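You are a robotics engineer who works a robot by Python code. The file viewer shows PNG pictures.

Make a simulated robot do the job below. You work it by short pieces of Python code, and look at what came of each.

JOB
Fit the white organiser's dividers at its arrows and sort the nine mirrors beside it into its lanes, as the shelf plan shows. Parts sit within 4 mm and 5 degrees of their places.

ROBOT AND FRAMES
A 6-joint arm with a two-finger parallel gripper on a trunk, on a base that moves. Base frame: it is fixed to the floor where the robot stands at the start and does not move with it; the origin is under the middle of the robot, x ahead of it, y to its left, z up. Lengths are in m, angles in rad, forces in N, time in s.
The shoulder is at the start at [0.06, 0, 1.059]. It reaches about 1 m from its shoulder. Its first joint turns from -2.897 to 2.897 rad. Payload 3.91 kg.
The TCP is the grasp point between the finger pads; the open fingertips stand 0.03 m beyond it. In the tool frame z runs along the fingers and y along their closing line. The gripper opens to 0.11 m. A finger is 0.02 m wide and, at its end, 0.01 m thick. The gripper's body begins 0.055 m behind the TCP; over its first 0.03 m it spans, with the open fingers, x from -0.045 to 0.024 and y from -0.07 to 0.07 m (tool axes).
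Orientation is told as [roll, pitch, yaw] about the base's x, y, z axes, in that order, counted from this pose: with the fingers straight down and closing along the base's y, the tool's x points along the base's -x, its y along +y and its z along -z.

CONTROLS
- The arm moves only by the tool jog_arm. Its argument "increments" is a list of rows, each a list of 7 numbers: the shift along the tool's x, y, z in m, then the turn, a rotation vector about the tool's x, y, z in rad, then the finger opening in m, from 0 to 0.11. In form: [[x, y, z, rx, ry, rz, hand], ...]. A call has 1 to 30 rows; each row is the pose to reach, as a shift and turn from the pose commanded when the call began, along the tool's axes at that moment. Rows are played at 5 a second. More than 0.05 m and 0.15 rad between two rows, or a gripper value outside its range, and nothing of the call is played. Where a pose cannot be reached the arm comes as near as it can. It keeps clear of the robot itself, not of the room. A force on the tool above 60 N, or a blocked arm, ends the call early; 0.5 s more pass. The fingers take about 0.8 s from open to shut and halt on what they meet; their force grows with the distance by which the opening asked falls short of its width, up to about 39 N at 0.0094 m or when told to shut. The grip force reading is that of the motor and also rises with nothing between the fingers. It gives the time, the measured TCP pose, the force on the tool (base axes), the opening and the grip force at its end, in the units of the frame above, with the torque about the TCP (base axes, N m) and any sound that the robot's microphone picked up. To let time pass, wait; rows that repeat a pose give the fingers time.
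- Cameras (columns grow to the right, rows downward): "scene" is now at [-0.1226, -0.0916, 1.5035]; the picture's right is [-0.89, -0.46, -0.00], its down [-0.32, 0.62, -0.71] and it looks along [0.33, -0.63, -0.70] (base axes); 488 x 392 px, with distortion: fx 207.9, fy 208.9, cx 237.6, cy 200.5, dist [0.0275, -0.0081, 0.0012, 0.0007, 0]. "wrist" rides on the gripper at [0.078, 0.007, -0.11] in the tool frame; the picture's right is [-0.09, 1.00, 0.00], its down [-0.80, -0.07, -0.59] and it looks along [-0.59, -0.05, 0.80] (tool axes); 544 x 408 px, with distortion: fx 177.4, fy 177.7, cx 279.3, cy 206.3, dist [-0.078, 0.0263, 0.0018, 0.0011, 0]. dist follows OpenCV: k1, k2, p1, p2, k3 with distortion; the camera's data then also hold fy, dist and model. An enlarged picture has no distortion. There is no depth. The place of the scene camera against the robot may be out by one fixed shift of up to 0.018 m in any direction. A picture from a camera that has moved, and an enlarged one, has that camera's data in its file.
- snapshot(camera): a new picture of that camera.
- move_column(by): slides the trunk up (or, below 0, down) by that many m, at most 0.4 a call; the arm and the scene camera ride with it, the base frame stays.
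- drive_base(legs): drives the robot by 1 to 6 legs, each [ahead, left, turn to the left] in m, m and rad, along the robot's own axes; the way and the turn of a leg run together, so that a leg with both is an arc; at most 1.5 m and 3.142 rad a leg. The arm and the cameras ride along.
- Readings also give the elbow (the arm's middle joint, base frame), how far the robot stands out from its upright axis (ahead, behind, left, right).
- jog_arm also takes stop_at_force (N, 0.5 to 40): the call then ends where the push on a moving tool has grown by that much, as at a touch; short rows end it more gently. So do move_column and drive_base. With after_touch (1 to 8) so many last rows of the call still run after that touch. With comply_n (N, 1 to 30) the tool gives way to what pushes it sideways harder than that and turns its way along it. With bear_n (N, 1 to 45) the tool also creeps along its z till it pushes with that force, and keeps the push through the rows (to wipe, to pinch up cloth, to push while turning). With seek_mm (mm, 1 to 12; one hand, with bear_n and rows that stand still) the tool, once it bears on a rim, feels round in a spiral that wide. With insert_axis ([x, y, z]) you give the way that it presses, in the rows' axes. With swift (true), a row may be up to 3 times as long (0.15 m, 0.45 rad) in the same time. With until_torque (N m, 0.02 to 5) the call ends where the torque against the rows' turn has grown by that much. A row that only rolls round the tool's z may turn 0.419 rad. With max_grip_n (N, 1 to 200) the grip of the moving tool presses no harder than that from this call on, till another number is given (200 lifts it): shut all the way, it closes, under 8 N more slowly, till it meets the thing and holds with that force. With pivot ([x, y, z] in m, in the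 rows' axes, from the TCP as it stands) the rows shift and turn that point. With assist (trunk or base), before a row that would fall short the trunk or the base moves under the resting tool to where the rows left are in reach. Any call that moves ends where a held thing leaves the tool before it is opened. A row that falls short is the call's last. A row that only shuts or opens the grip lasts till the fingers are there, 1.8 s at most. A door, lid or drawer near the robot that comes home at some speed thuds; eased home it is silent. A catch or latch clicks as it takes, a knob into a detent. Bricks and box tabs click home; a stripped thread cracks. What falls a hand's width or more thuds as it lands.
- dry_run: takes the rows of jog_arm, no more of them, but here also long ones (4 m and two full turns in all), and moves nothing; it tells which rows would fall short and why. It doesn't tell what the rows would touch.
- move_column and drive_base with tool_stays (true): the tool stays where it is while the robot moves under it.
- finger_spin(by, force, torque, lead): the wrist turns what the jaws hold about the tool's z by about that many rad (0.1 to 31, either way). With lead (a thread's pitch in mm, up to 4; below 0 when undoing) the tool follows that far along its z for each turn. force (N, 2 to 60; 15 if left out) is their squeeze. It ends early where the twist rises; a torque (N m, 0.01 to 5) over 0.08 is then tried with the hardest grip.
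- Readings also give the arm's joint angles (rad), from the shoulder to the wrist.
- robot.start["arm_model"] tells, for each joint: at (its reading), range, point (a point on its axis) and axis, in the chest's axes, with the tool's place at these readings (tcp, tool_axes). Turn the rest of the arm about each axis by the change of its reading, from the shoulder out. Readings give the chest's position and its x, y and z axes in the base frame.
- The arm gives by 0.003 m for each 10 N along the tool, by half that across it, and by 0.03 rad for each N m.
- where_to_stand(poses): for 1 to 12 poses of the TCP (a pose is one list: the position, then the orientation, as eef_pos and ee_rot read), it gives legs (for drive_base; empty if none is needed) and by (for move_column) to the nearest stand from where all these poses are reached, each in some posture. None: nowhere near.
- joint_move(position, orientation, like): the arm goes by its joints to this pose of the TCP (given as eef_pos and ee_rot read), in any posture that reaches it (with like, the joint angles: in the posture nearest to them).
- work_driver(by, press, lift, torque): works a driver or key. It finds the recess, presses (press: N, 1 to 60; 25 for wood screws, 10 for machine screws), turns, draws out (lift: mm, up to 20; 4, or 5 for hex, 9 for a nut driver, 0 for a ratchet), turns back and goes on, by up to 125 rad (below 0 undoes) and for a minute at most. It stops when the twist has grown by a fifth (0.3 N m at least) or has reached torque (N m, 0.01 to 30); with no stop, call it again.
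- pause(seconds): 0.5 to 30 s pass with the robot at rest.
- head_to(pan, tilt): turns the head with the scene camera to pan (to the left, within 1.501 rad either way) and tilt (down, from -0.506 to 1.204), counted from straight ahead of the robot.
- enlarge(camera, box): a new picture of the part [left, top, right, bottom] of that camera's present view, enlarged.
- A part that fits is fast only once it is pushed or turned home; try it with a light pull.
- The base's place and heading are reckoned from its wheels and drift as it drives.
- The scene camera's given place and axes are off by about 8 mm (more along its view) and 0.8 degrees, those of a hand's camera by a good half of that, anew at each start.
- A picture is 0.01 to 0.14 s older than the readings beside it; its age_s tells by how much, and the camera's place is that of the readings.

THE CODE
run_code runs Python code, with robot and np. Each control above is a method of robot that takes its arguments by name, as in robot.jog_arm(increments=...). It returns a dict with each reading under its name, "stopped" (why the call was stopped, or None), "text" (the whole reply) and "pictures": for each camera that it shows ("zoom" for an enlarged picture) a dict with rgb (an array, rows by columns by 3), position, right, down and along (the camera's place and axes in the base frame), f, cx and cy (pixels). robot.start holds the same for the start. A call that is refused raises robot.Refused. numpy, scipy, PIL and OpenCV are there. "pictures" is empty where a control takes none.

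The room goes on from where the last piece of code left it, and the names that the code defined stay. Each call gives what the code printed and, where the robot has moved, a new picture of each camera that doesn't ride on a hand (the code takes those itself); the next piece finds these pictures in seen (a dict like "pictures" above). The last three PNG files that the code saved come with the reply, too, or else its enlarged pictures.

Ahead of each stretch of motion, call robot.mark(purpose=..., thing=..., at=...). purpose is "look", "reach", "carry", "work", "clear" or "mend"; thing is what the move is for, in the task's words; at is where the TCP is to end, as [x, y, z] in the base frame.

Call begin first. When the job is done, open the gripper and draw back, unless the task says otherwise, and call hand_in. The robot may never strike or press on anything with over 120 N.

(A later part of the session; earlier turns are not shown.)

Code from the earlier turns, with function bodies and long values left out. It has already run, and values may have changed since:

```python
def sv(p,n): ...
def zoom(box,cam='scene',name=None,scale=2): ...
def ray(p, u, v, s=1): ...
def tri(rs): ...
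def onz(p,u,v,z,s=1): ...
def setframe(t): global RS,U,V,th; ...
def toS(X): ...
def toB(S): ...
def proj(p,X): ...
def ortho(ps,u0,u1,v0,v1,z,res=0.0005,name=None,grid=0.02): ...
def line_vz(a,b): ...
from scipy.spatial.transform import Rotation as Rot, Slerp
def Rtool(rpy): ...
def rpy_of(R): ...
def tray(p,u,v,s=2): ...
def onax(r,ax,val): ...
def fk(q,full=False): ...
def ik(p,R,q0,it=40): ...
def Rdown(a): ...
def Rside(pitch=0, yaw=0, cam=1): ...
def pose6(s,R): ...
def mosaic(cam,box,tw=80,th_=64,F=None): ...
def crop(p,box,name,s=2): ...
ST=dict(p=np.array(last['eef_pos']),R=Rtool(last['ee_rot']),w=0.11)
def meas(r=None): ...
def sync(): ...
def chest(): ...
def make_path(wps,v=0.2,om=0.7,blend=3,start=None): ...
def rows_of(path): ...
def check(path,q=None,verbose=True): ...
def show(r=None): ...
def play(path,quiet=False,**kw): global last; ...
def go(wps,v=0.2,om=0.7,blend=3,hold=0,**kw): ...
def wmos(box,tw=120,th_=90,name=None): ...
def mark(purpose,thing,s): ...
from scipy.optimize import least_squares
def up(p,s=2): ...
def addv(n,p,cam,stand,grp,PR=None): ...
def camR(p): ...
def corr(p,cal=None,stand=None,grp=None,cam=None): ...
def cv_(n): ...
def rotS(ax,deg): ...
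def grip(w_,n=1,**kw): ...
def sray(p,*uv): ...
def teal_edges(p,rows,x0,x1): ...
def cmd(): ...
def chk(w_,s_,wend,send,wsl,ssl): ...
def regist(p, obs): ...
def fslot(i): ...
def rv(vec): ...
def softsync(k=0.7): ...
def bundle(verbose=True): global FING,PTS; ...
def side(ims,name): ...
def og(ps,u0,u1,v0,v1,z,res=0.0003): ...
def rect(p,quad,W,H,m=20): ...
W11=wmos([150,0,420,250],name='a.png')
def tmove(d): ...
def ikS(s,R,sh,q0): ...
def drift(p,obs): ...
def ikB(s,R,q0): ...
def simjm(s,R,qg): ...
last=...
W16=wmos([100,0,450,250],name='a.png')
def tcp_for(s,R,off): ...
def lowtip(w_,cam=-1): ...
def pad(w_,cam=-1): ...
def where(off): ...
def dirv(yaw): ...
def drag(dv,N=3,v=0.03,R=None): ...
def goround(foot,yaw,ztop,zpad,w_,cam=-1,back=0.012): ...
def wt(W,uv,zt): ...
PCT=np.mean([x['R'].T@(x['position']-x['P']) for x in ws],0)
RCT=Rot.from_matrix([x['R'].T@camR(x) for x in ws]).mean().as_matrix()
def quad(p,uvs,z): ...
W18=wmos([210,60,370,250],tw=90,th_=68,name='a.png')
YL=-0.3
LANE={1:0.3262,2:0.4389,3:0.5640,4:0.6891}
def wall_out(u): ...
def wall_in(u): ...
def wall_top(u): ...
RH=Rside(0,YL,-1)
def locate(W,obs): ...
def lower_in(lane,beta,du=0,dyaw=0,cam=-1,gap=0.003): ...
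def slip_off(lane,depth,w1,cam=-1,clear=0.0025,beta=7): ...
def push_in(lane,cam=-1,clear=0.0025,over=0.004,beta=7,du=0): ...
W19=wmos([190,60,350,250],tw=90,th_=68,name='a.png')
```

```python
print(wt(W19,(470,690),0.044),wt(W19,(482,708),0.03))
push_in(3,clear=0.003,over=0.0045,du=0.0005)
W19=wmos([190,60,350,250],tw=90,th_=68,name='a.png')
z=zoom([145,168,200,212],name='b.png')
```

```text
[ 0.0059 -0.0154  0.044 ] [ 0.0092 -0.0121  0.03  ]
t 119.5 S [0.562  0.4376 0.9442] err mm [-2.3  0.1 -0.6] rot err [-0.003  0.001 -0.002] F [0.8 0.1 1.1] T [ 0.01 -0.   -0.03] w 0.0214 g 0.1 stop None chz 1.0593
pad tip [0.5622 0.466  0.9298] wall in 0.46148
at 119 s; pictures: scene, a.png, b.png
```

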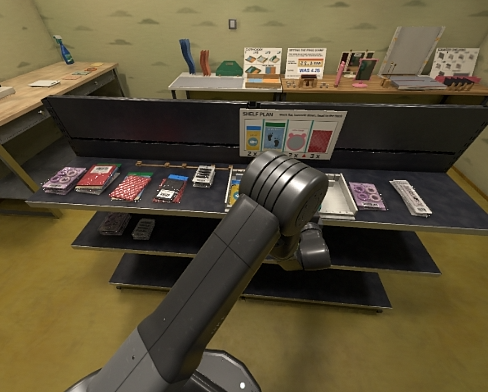

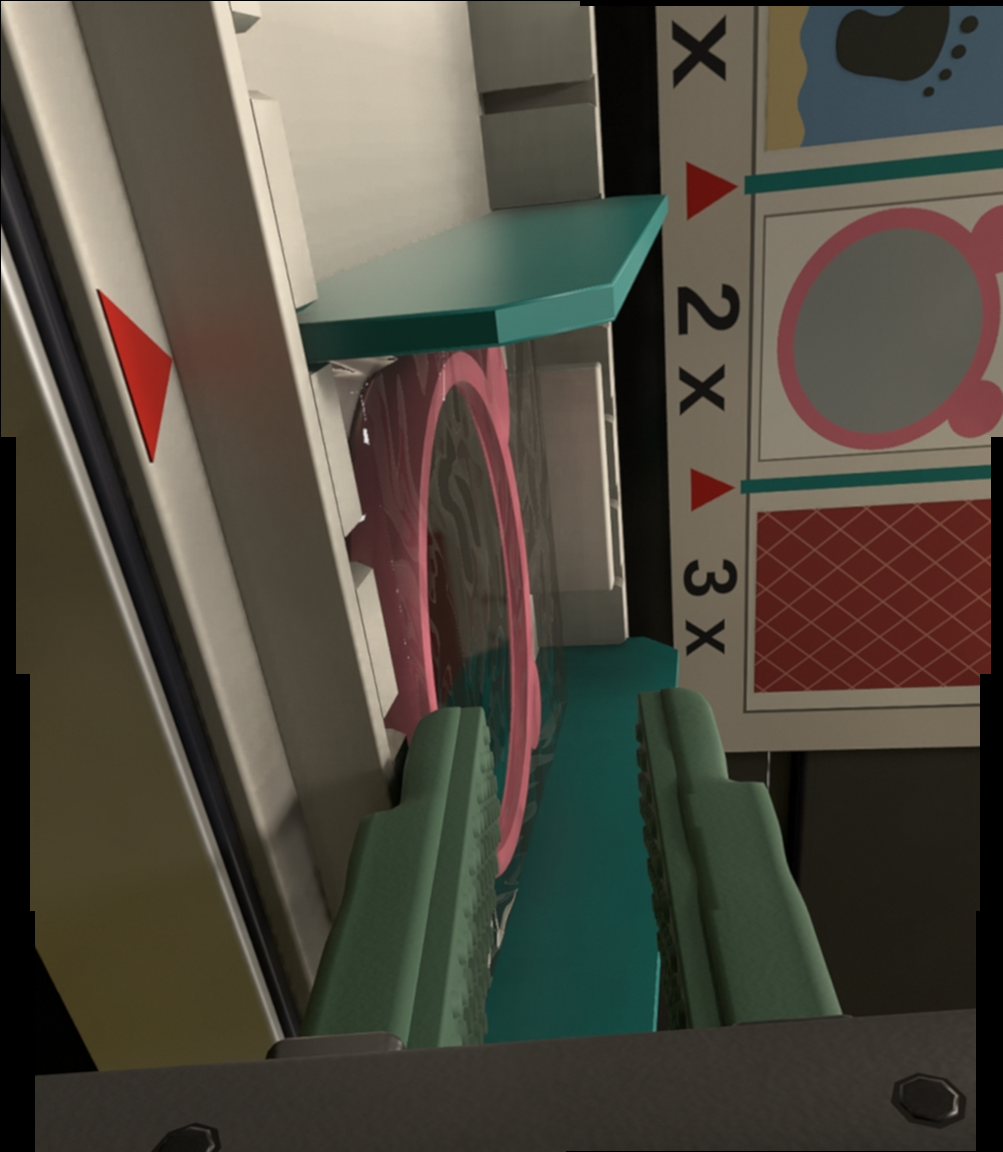

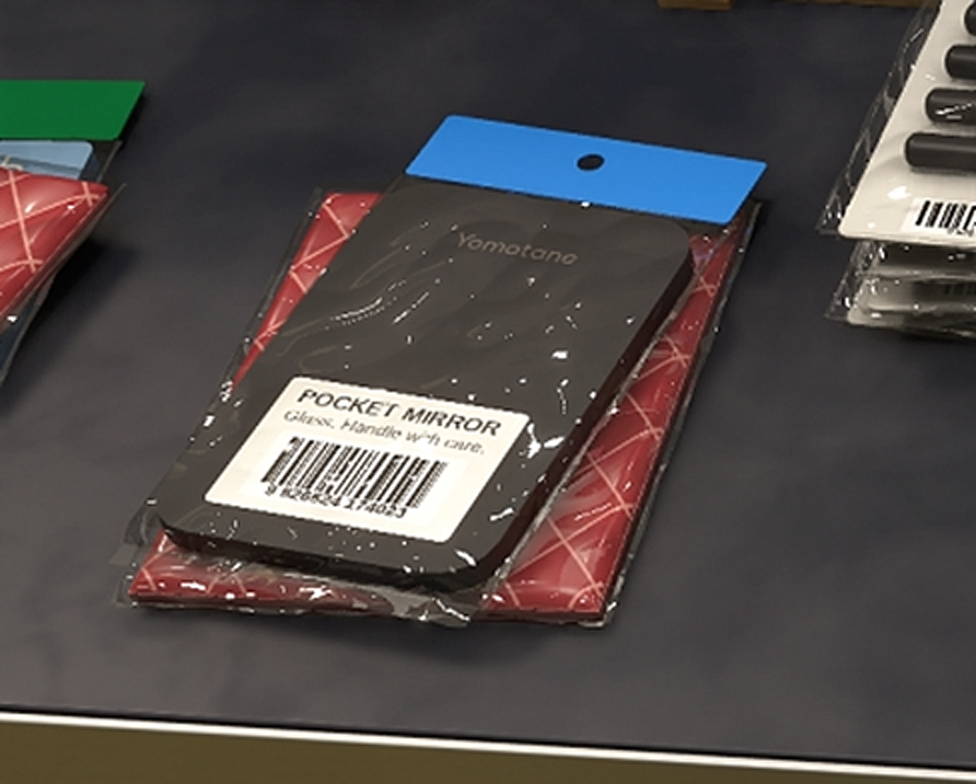

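```python
zs=up(corr(z,cam='scene'))
Q=quad(zs,[(404,174),(726,226),(769,162),(449,115)],0.913)
print(toS(onz(zs,591,162,0.9127)),toS(PTS['blue hole']))
quad(zs,[(203,501),(449,543),(531,414),(293,377)],0.917)
quad(zs,[(130,597),(601,611),(753,205),(328,192)],0.9075)
def roll(R,deg): return R@Rot.from_euler('z',deg,degrees=True).as_matrix()
q0=np.array([0.75,1.1,0,1.99,0.3,-1.4,1.5])
for g in (0,5,10):
  for rl in (90,-90):
    Ra=roll(Rside(g,-8.7,-1),rl);Rb=roll(Rside(3-g,YL,-1),-rl)
    qa,ea=ikB([0.015,0.47,0.9205],Ra,q0+[0,0,0,0,0,0,np.radians(rl)*0.9]);qb,eb=ikB([0.326,0.418,0.915],Rb,q0+[0.7,0,0,0,-0.6,0,-np.radians(rl)*0.9])
    print(g,rl,'cam z',Ra[2,0].round(1),qa.round(2),round(ea,4),qb.round(2),round(eb,4))
```

```text
foot [0.0357 0.6044 0.913 ] head [0.0397 0.6296 0.913 ] len 0.0255 wid 0.0877 yaw -9.20 -8.70
[0.038  0.6202 0.9127] [0.0379 0.6205 0.9127]
foot [0.0173 0.4824 0.917 ] head [0.0232 0.5258 0.917 ] len 0.0437 wid 0.0607 yaw -7.73 -8.21
foot [0.0294 0.4665 0.9075] head [0.0264 0.611  0.9075] len 0.1445 wid 0.1081 yaw 1.19 1.92
0 90 cam z 1.0 [ 0.64  1.14  0.    1.57  0.74 -1.24  2.85] 0.0 [ 1.44  1.13  0.    1.9  -0.26 -1.41  0.03] 0.0
0 -90 cam z -1.0 [ 0.64  1.14  0.    1.57  0.74 -1.24 -0.29] 0.0 [ 1.44  1.13  0.    1.9  -0.26 -1.41  3.  ] 0.0497
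5 90 cam z 1.0 [ 0.64  1.09  0.    1.58  0.78 -1.13  2.81] 0.0 [ 1.44  1.18  0.    1.88 -0.26 -1.53  0.02] 0.0
5 -90 cam z -1.0 [ 0.64  1.09  0.    1.58  0.78 -1.13 -0.33] 0.0001 [ 1.44  1.18  0.    1.88 -0.26 -1.53  3.  ] 0.0475
10 90 cam z 1.0 [ 0.65  1.05  0.    1.58  0.82 -1.02  2.77] 0.0 [ 1.44  1.23  0.    1.86 -0.25 -1.64  0.01] 0.0
10 -90 cam z -1.0 [ 0.65  1.05  0.    1.58  0.82 -1.02 -0.37] 0.0001 [ 1.44  1.23  0.    1.86 -0.25 -1.64  3.  ] 0.0458
at 119 s; pictures: none, as the robot has not moved
```

```python
softsync(0.6)
RC=roll(Rside(0,-8.6,-1),90);GC=np.array([0.0151,0.4672,0.9208])
mark('reach','splash mirror',GC)
path=make_path([(cmd()+[-0.003,-0.04,0.012],None,None,0.12),([0.16,0.41,0.965],roll(Rside(0,-6,-1),80),0.102),(GC+[0.01,-0.01,0.03],RC,0.102),(GC+[0,0,0.014],RC,0.102,0.08)],v=0.21)
check(path);t=robot.dry_run(increments=rows_of(path))['text'];print(t)
if 'every row' in t:
    play(path)
    W20=wmos([170,60,400,250],name='a.png');z=zoom([270,160,350,225],name='b.png')
```

```text
rows 19 ik err 0.0001 max dq [0.12 0.03 0.   0.09 0.14 0.05 0.11] 
 qmin [ 0.63  1.01  0.    1.52 -0.86 -1.42  1.92] qmax [ 1.95  1.12  0.    1.99  0.75 -1.09  2.89] qend [ 0.63  1.1   0.    1.59  0.75 -1.23  2.84]
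every row is in reach
t 124.2 S [0.0152 0.4698 0.9339] err mm [ 0.1  2.6 -0.9] rot err [-0.003 -0.002 -0.003] F [-0.4 -0.  -0.3] T [ 0.02  0.   -0.02] w 0.1024 g 0.0 stop None chz 1.0579
at 124 s; pictures: scene, a.png, b.png
```

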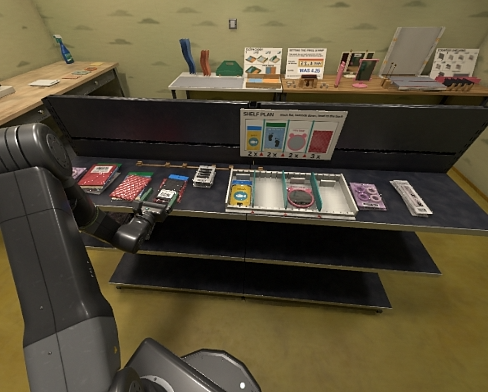

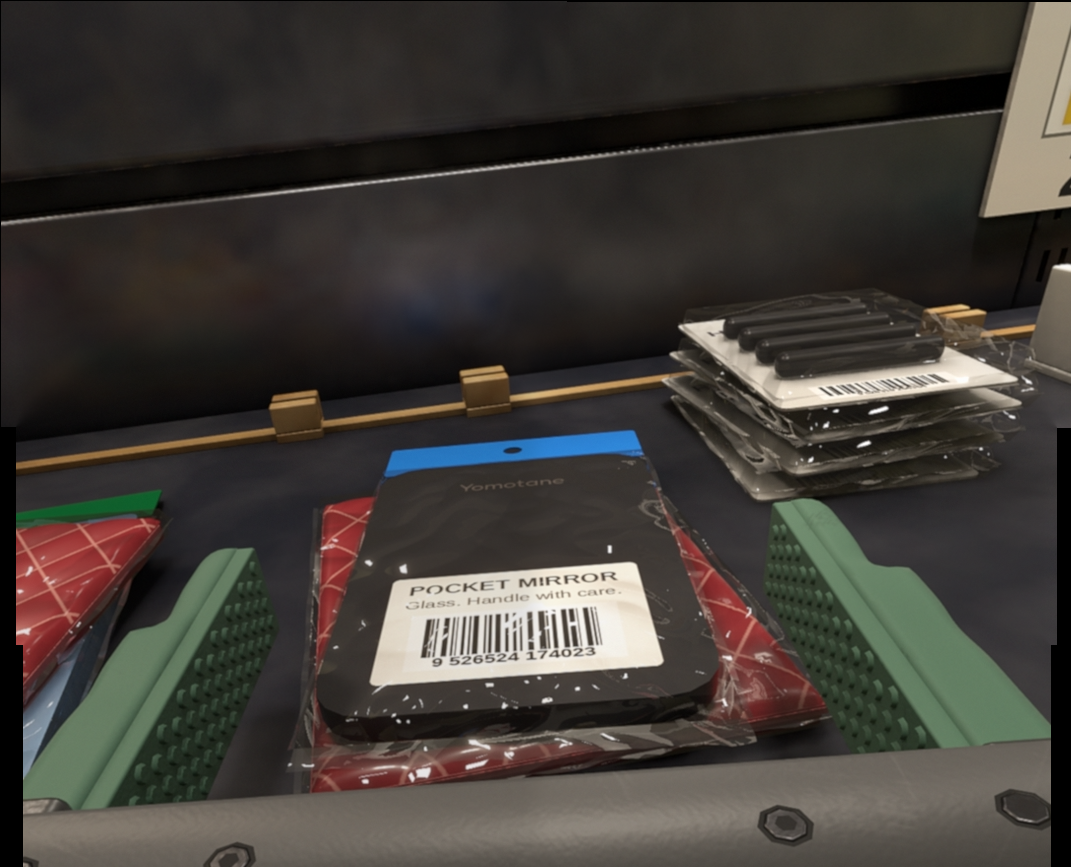

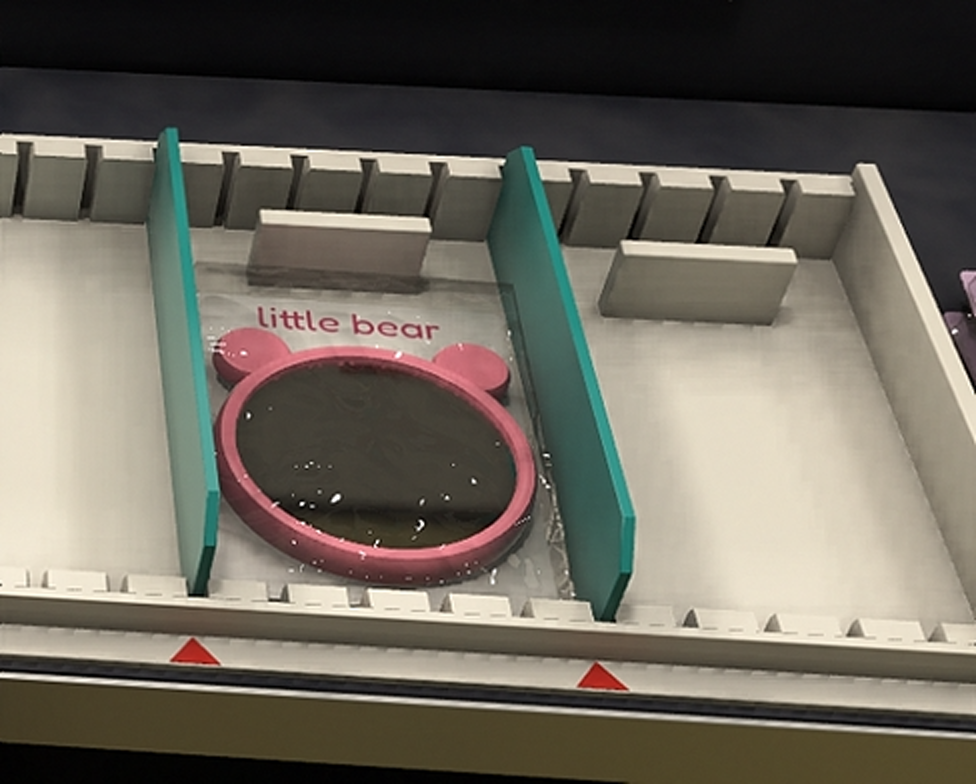

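```python
zl3=up(corr(z,cam='scene'))
w20=corr(W20);Rt=camR(w20)@RCT.T;Pt=w20['position']-Rt@PCT
for a,b in zip([(369,686),(665,665),(636,562),(393,580),(513,450),(325,505)],[(203,501),(449,543),(531,414),(293,377),(591,162),(328,192)]):
    X,e=tri([ray(w20,*a),ray(zs,*b)]);print(toS(X),round(e,4),Rt.T@(X-Pt))
print(toS(Pt))
for uv in [(520,709),(317,685),(718,660)]:print(Rt.T@(onz(w20,*uv,0.9165)-Pt))
side([og(zl3,0.48,0.66,0.43,0.68,0.9175,0.0004),og(zl3,0.48,0.66,0.43,0.68,0.905,0.0004)],'a.png')
```

```text
[-0.0123  0.486   0.9192] 0.001 [-0.016  -0.0308  0.0129]
[0.0472 0.4787 0.9177] 0.0011 [-0.0177  0.0291  0.0146]
[0.0535 0.5208 0.9188] 0.0008 [-0.0166  0.029   0.0572]
[-0.0059  0.5279  0.9199] 0.001 [-0.0152 -0.0307  0.0553]
[0.0383 0.6188 0.9147] 0.0009 [-0.0202 -0.0007  0.1518]
[-0.0284  0.6092  0.9085] 0.0009 [-0.0262 -0.0652  0.1323]
[0.0161 0.4687 0.9354]
[-0.0189 -0.0009  0.0069]
[-0.0186 -0.0441  0.0197]
[-0.019   0.0403  0.0184]
at 124 s; pictures: a.png
```

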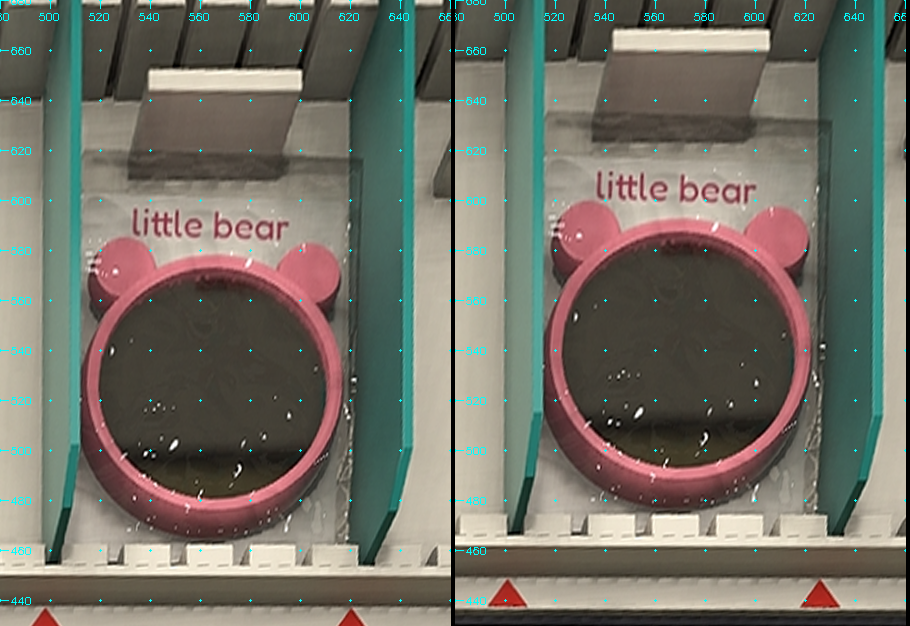

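```python
r=go([(tmove([-0.0135,-0.0008,-0.001]),None,0.098)],v=0.025,blend=1,stop_at_force=3)
if r['stopped']: go([(cmd()+[0,0,0.0012],None,0.098)],v=0.02,blend=1)
grip(0.0,max_grip_n=24)
zg=meas()[0][2]
if 0.082<last['width']<0.088:
    mark('carry','splash mirror',[LANE[1],0.418,0.915])
    go([(cmd()+[0,0,0.025],None,0)],v=0.07,blend=2)
W20=wmos([170,60,400,250],name='a.png');z=zoom([135,165,205,222],name='b.png')
```

```text
t 125.5 S [0.0142 0.4657 0.92  ] err mm [ 0.1 -0.6 -1.3] rot err [-0.006 -0.004 -0.002] F [ 0.6  0.3 -0.9] T [-0.01 -0.03  0.02] w 0.0995 g 0.1 stop None chz 1.0579
t 126.5 S [0.0132 0.4659 0.9214] err mm [-0.9 -0.4  0.1] rot err [-0.003 -0.005  0.   ] F [0.2 0.7 0. ] T [0.09 0.02 0.01] w 0.0874 g 21.8 stop None chz 1.0579
t 127.4 S [0.0123 0.4682 0.9474] err mm [-1.8  1.9  1.1] rot err [-0.005 -0.005  0.   ] F [ 0.6  0.2 -0.4] T [-0.09  0.    0.01] w 0.0873 g 22.0 stop None chz 1.0579
at 127 s; pictures: scene, a.png, b.png
```

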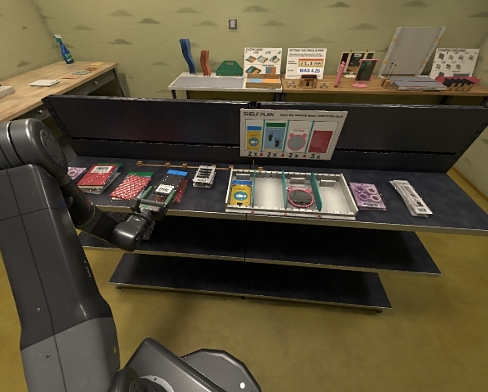

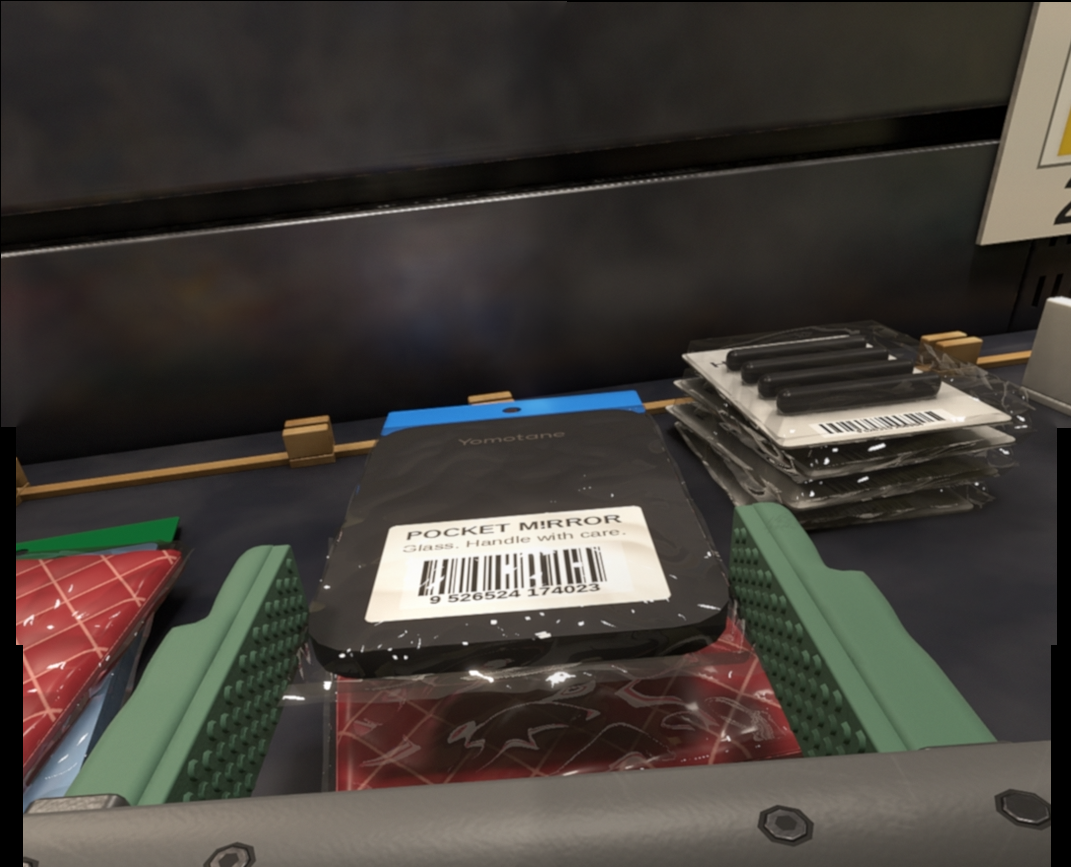

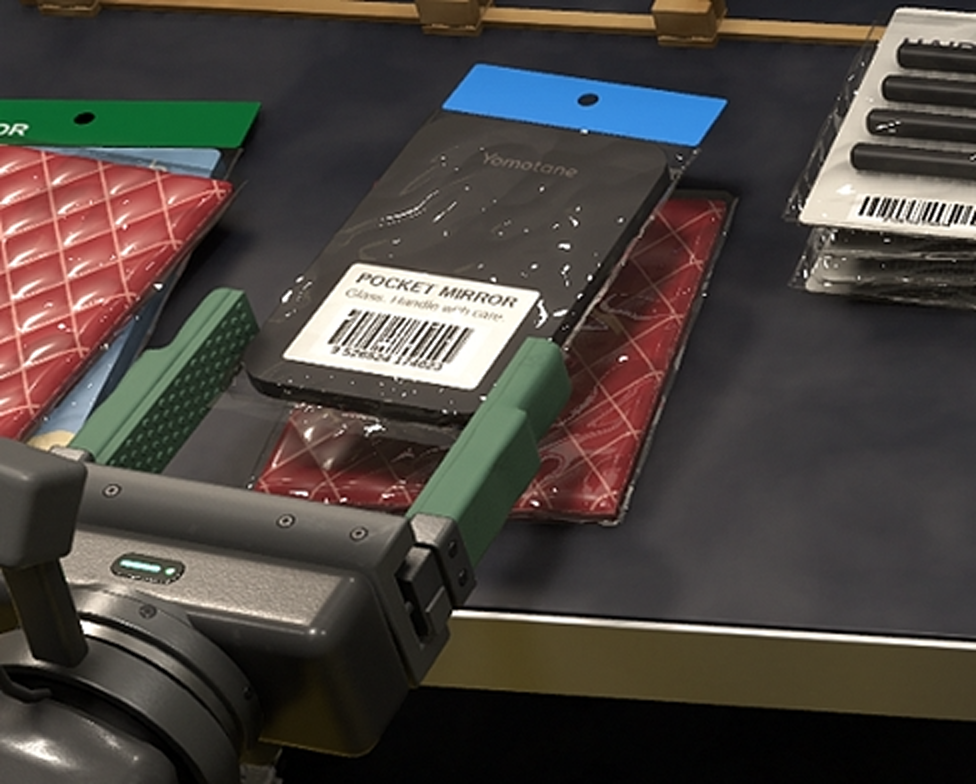

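```python
softsync(0.7)
RF=roll(RH,-90)
path=make_path([([0.02,0.455,0.99],roll(Rside(0,-8,-1),80),0,0.12),([0.16,0.425,1.02],Rside(0,-4,-1),0),([0.31,0.417,0.99],roll(RH,-82),0),([LANE[1],0.417,0.958],RF,0,0.1)],v=0.2,om=0.72)
check(path);t=robot.dry_run(increments=rows_of(path))['text'];print(t)
if 'every row' in t:
    play(path)
    W20=wmos([170,60,400,250],name='a.png');z=zoom([205,160,285,225],name='b.png')
```

```text
rows 25 ik err 0.0001 max dq [0.05 0.05 0.   0.03 0.06 0.03 0.13] 
 qmin [ 0.64  0.85  0.    1.6  -0.27 -1.41  0.05] qmax [ 1.45  1.06  0.    1.98  0.75 -1.18  2.82] qend [ 1.45  1.04  0.    1.93 -0.27 -1.41  0.05]
every row is in reach
t 133.4 S [0.3294 0.4165 0.9578] err mm [ 3.2 -0.5 -0.2] rot err [ 0.001  0.002 -0.001] F [ 0.3 -0.1 -0.5] T [-0.04 -0.02  0.01] w 0.0873 g 23.2 stop None chz 1.0577
at 133 s; pictures: scene, a.png, b.png
```

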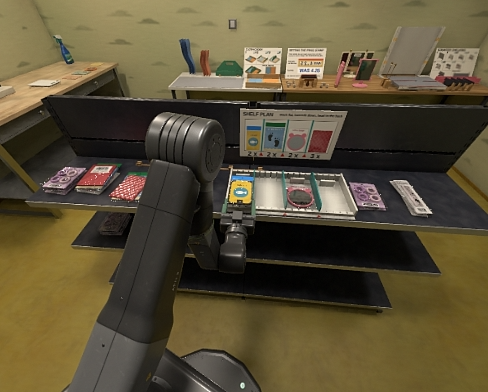

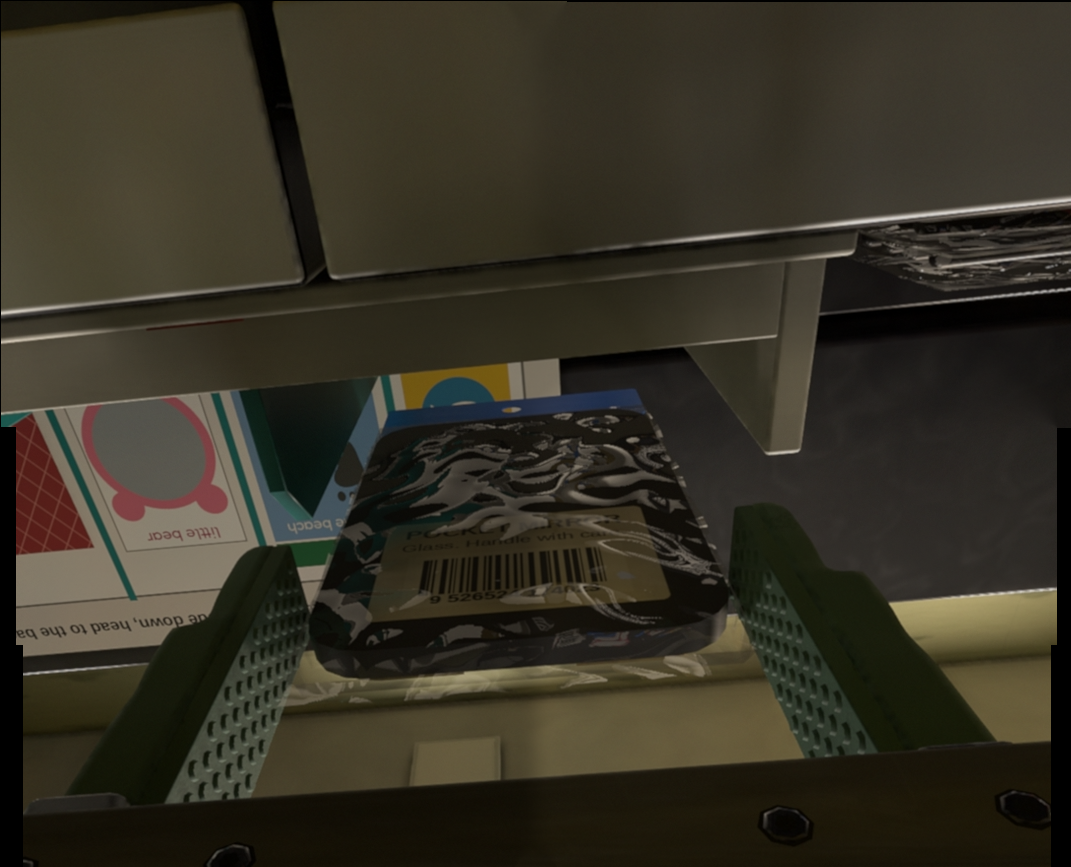

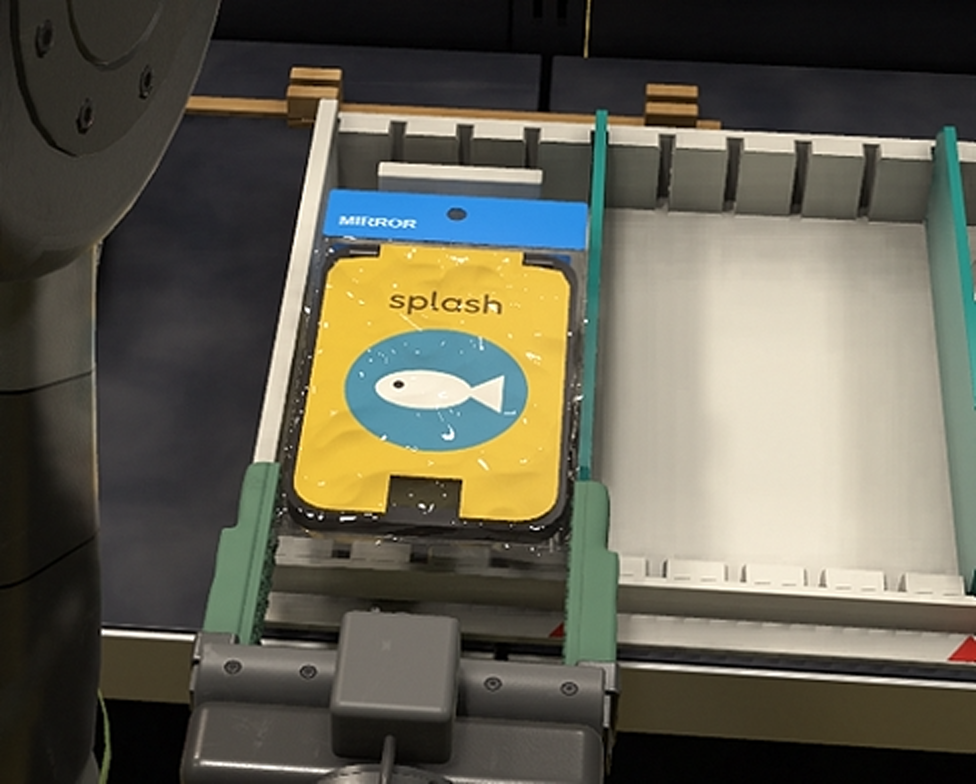

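```python
zs=up(corr(z,cam='scene'))
print(toS(onz(zs,331,189,0.966)+onz(zs,589,203,0.966))/2,toS(onz(zs,385,512,0.970)+onz(zs,459,517,0.970))/2)
drift(zs,{'org BL top':(321,100),'stop1 TL':(379,177)})
locate(W20,[('wall TFO',(801,453)),('wall TFI',(766,456)),('lip FL',(857,253))])
softsync(0.9)
RF3=roll(Rside(2.8,YL,-1),-90);off=[-0.0038,0,0.03]
T=tcp_for([LANE[1],wall_out(LANE[1])-0.0035,0.9178],RF3,off)
go([(T+[0,0,0.007],RF3,0)],v=0.06,om=0.3,blend=2)
r=go([(T+[0,0,-0.004],RF3,0)],v=0.015,blend=1,stop_at_force=2.5)
print(where(off))
W20=wmos([170,60,400,250],name='a.png');z=zoom([205,160,285,225],name='b.png')
```

```text
[0.3299 0.581  0.966 ] [0.3289 0.4245 0.97  ]
org BL top [-0.1 -0.2  0. ]
stop1 TL [ 0.4 -0.8  0. ]
TCP [0.3282 0.4166 0.9559] minus reading [-1.1  0.2 -1.9] z axis [ 0.0074  1.     -0.0004] x axis [-0.0023 -0.0004 -1.    ] res px 2.4
t 134.5 S [0.3247 0.418  0.9222] err mm [-1.3  0.8 -0.3] rot err [-0.002  0.001  0.   ] F [ 1.1  0.7 -1.5] T [-0.04 -0.03 -0.01] w 0.0873 g 21.9 stop None chz 1.0578
t 135.8 S [0.326  0.4171 0.9161] err mm [0. 0. 0.] rot err [0. 0. 0.] F [-1.  -0.3  0.6] T [-0.04  0.01 -0.01] w 0.0874 g 22.4 stop stopped in row 4: the force on the tool changed by as much as was asked; the commanded pose now lies on the row's line, as far along as the tool got chz 1.0577
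[0.3261 0.4473 0.9185]
at 136 s; pictures: scene, a.png, b.png
```

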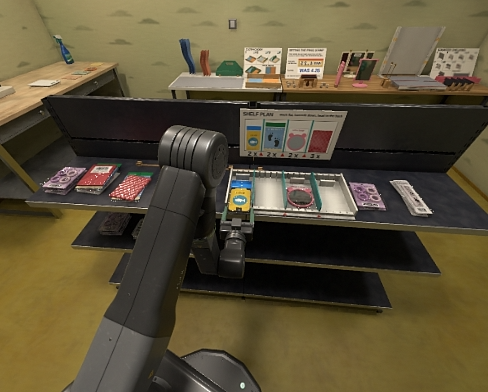

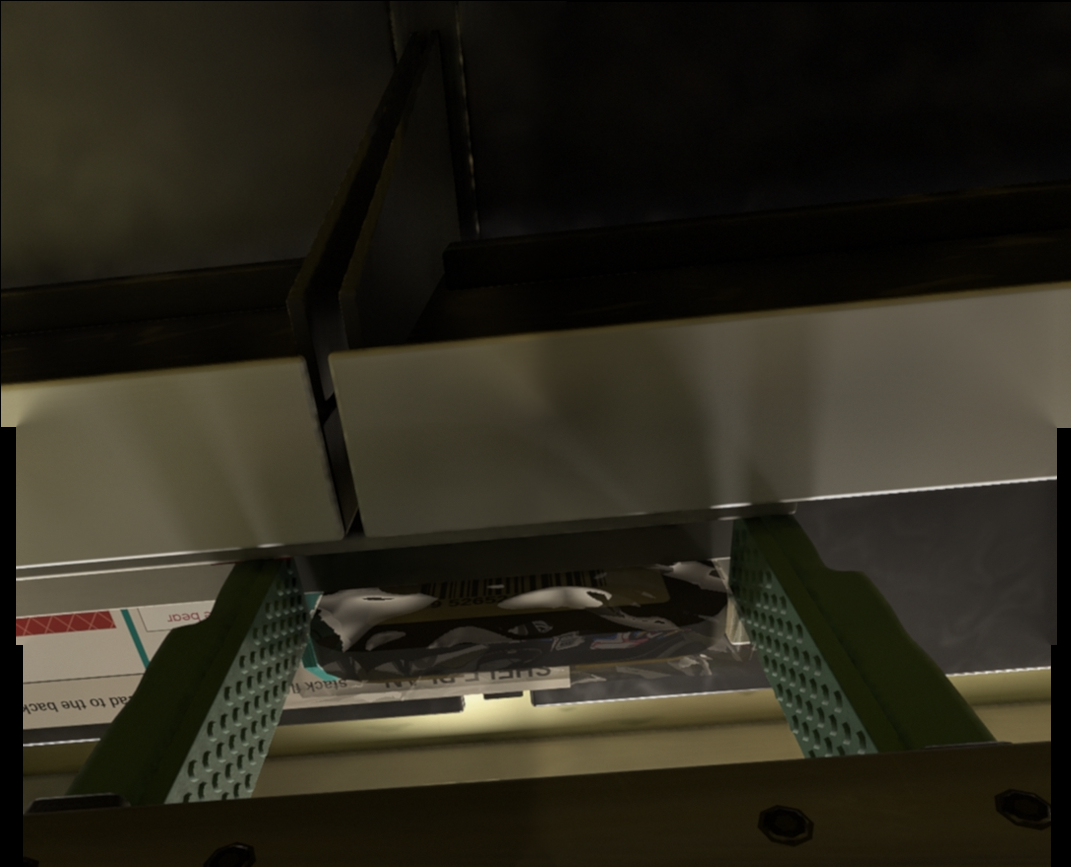

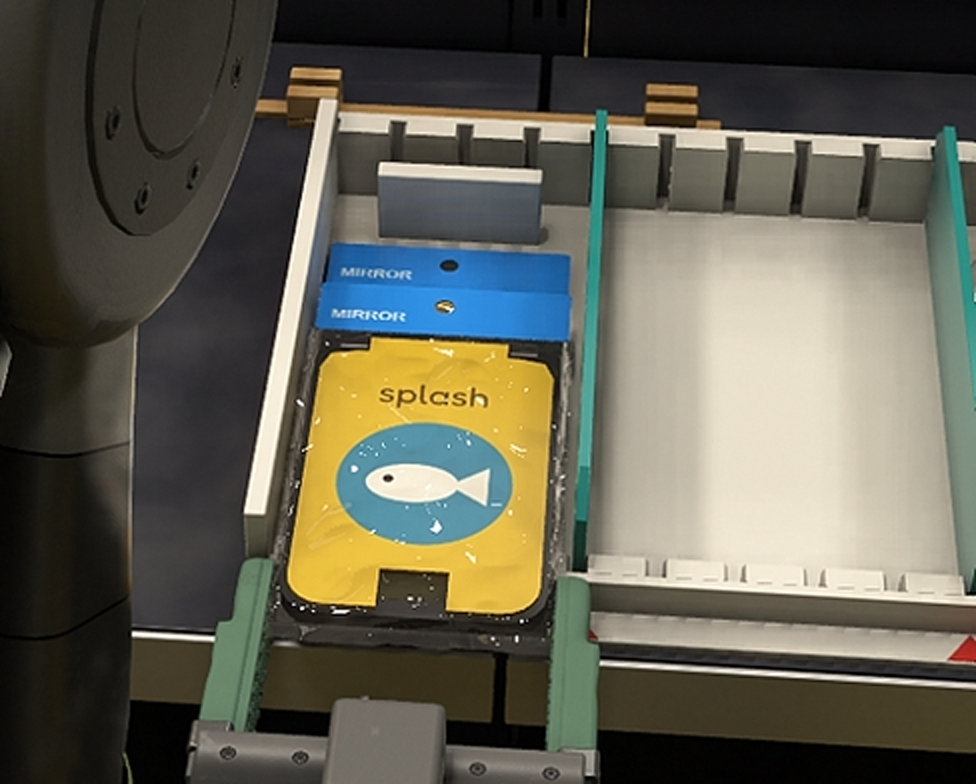

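```python
u=LANE[1];offb=[0.01,0,0.03]
TP=tcp_for([u,wall_in(u)+0.0042,wall_top(u)+0.003],RF3,offb)
mark('work','splash mirror',TP)
grip(0.099,max_grip_n=200)
a=np.array([u,0.379,TP[2]])
go([(a,RF3,0.099,0.08),(None,None,0.04)],blend=1)
print(where(offb))
if last['width']<0.05:
    r=go([(TP,RF3,0.04)],v=0.025,blend=1,stop_at_force=3)
print(where(offb),wall_in(u))
z=zoom([205,160,285,225],name='b.png')
```

```text
t 136.7 S [0.3265 0.4172 0.9161] err mm [0.5 0.1 0. ] rot err [-0.001  0.001 -0.002] F [0.4 0.4 1. ] T [0.03 0.01 0.02] w 0.0983 g 0.0 stop None chz 1.0578
t 138.8 S [0.3257 0.3796 0.9315] err mm [-0.5  0.6 -0. ] rot err [0.002 0.002 0.001] F [-0.9 -0.4  0.4] T [-0.02 -0.   -0.03] w 0.0398 g 0.2 stop None chz 1.0577
[0.3258 0.4091 0.9201]
t 141.8 S [0.3255 0.4377 0.9314] err mm [-0.6  0.3 -0.1] rot err [-0.002  0.002  0.002] F [ 0.1 -0.5  0.2] T [ 0.02 -0.02  0.01] w 0.0398 g 0.0 stop None chz 1.0578
[0.3256 0.4672 0.9199] 0.462669
at 142 s; pictures: scene, b.png
```

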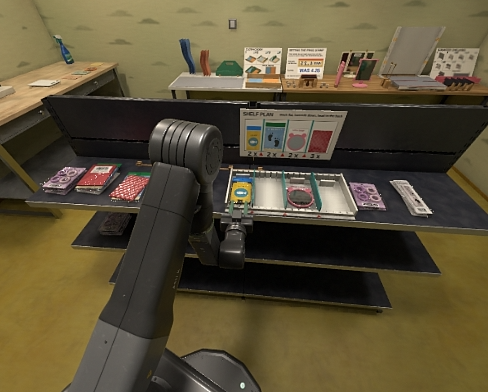

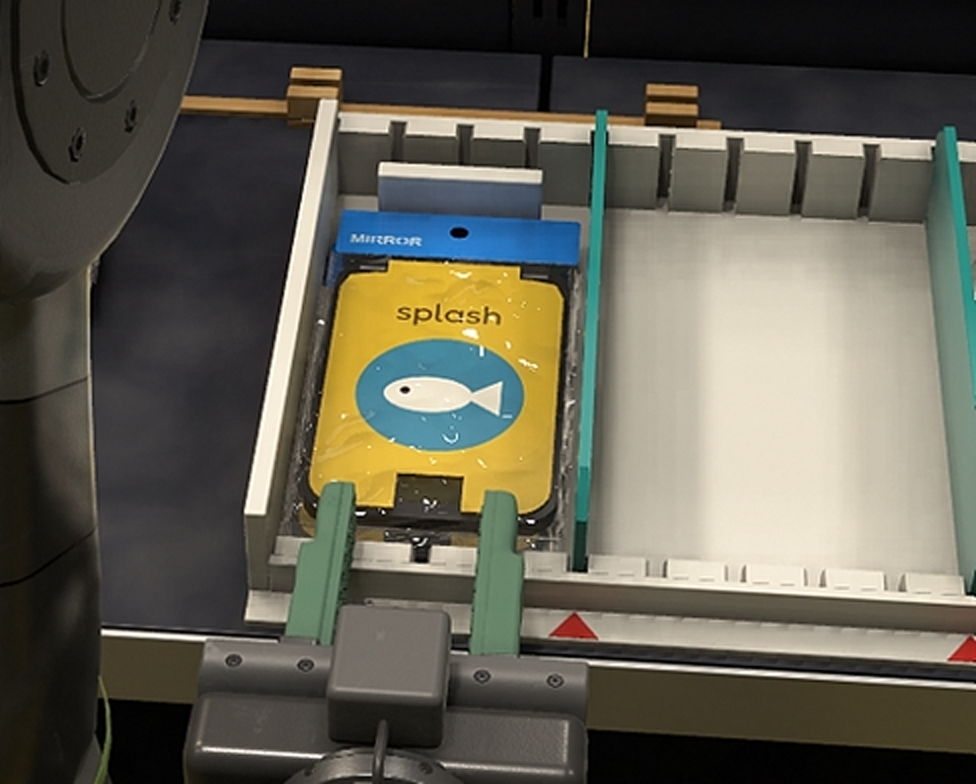

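```python
zs=up(corr(z,cam='scene'))
print('splash 2 head',toS(onz(zs,342,210,0.915)),toS(onz(zs,581,222,0.915)),'foot',toS(onz(zs,393,507,0.919)+onz(zs,459,511,0.919))/2)
a=crop(W16,[200,0,800,350],None,1.5)['rgb'];b=crop(W18,[200,250,400,800],None,1.6)['rgb'];c_=crop(W11,[940,380,1221,1000],None,1.4)['rgb']
side([a,b,c_],'a.png')
zA=zoom([75,158,125,198],name='b.png');zB=zoom([105,165,155,205],name='c.png')
```

```text
splash 2 head [0.2834 0.634  0.915 ] [0.3718 0.6339 0.915 ] foot [0.3263 0.4772 0.919 ]
at 142 s; pictures: a.png, b.png, c.png
```

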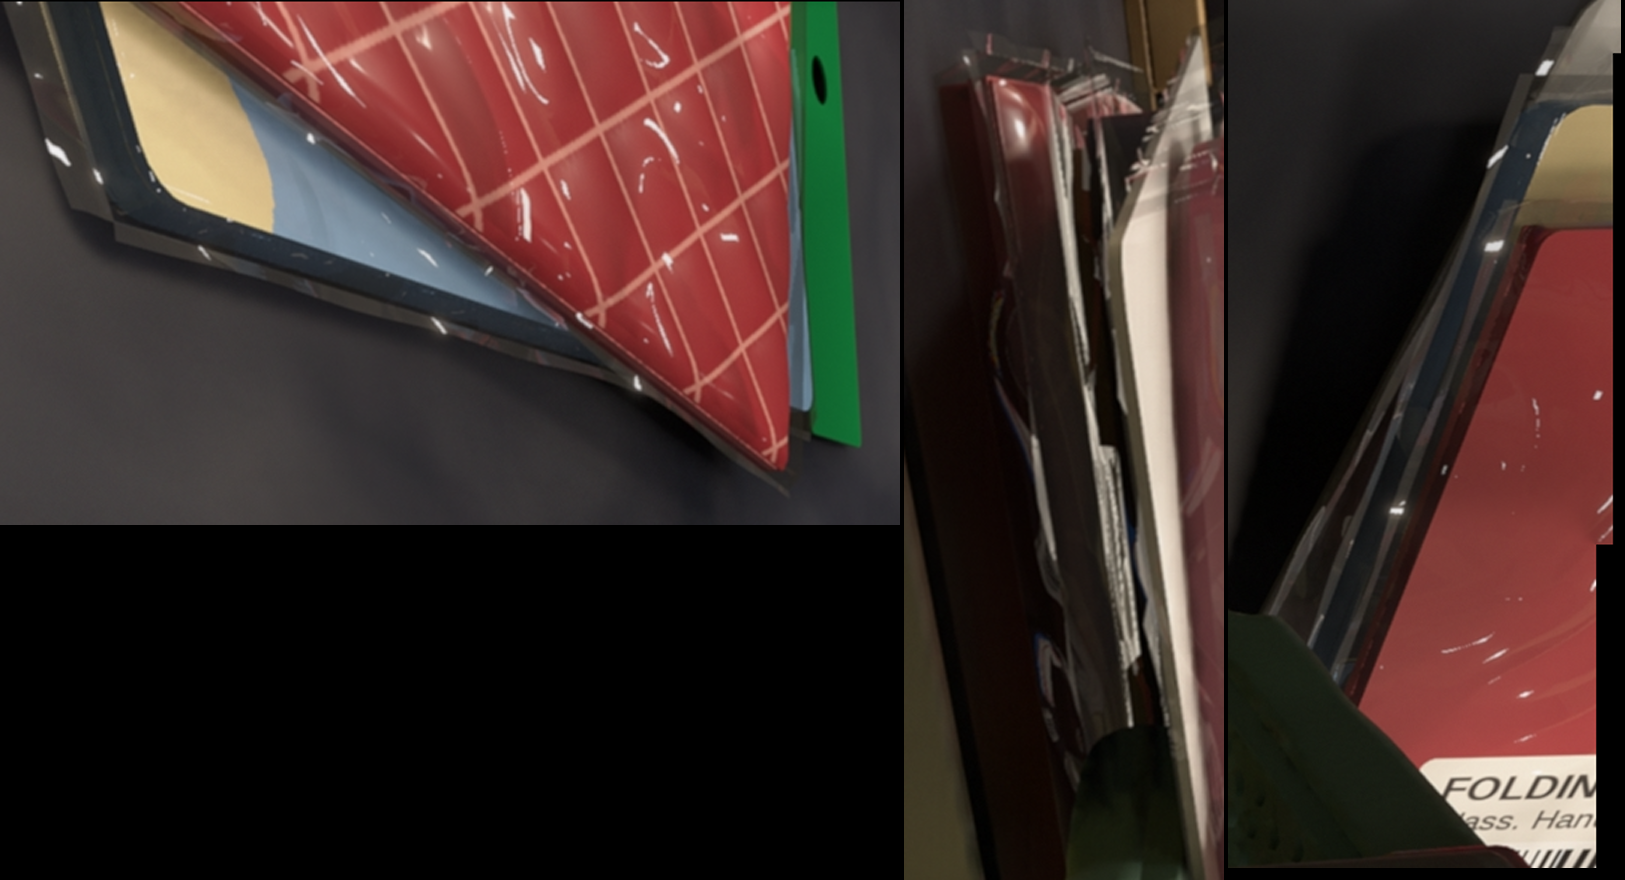

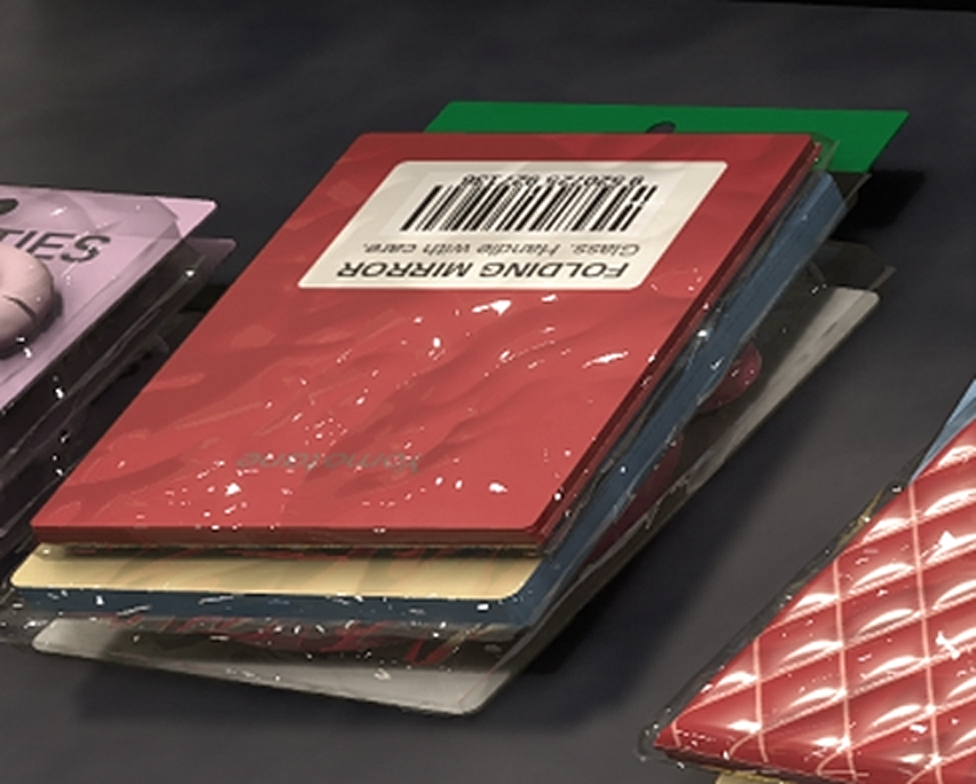

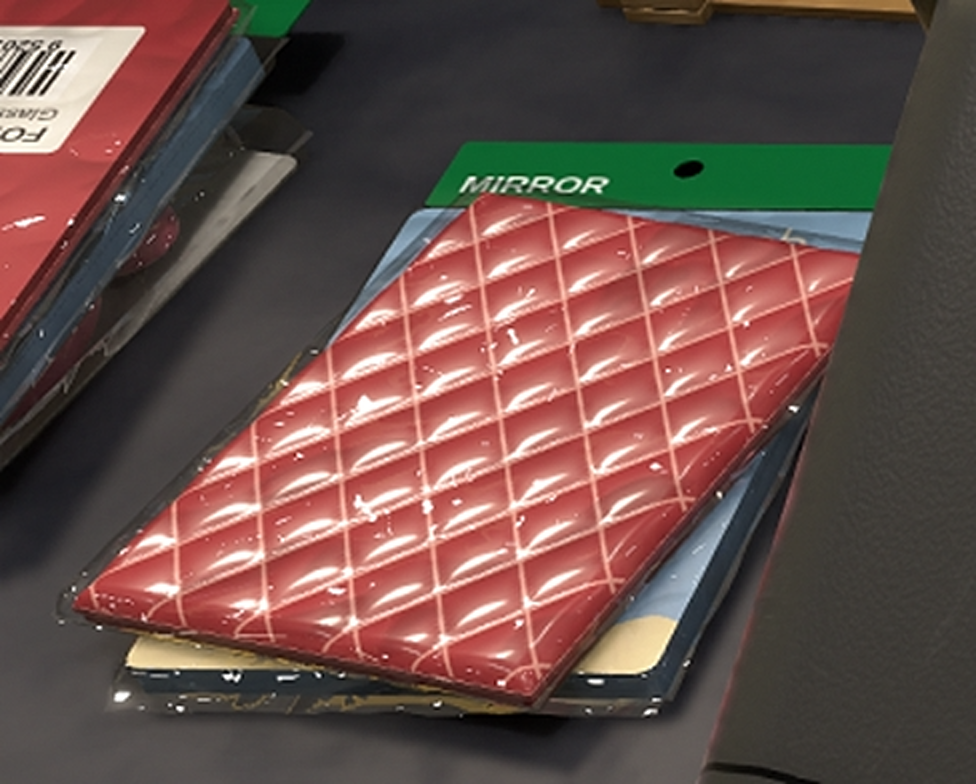

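```python
c0=cmd();mark('mend','splash mirror',c0+[0,0.013,0])
go([(c0+[0,0.001,0.005],None,None),(c0+[0,0.017,0.005],None,None)],v=0.04,blend=1)
r=go([(c0+[0,0.017,-0.004],None,None)],v=0.015,blend=1,stop_at_force=2.5)
print(where(offb))
z0=zoom([215,170,265,210],name='a.png')
if r['stopped']:
    drag(np.array([0,-0.0035,0]),v=0.015)
z=zoom([215,170,265,210],name='b.png')
```

```text
t 143.0 S [0.3257 0.4545 0.9374] err mm [-0.3  0.1  0.9] rot err [0.001 0.002 0.   ] F [ 0.2  0.3 -0.8] T [ 0.02 -0.01  0.03] w 0.0398 g 0.0 stop None chz 1.0578
t 144.2 S [0.3249 0.4547 0.9332] err mm [0. 0. 0.] rot err [0. 0. 0.] F [ 0.5 -0.4 -0.5] T [ 0.    0.01 -0.02] w 0.0398 g 0.0 stop stopped in row 4: the force on the tool changed by as much as was asked; the commanded pose now lies on the row's line, as far along as the tool got chz 1.0577
[0.325  0.4842 0.9217]
t 145.2 S [0.3251 0.4514 0.9331] err mm [ 0.1  0.2 -0.1] rot err [ 0.007 -0.001 -0.003] F [-0.   0.2  4.5] T [ 0.18 -0.02 -0.01] w 0.0398 g 0.1 stop None chz 1.0578
at 145 s; pictures: scene, a.png, b.png
```

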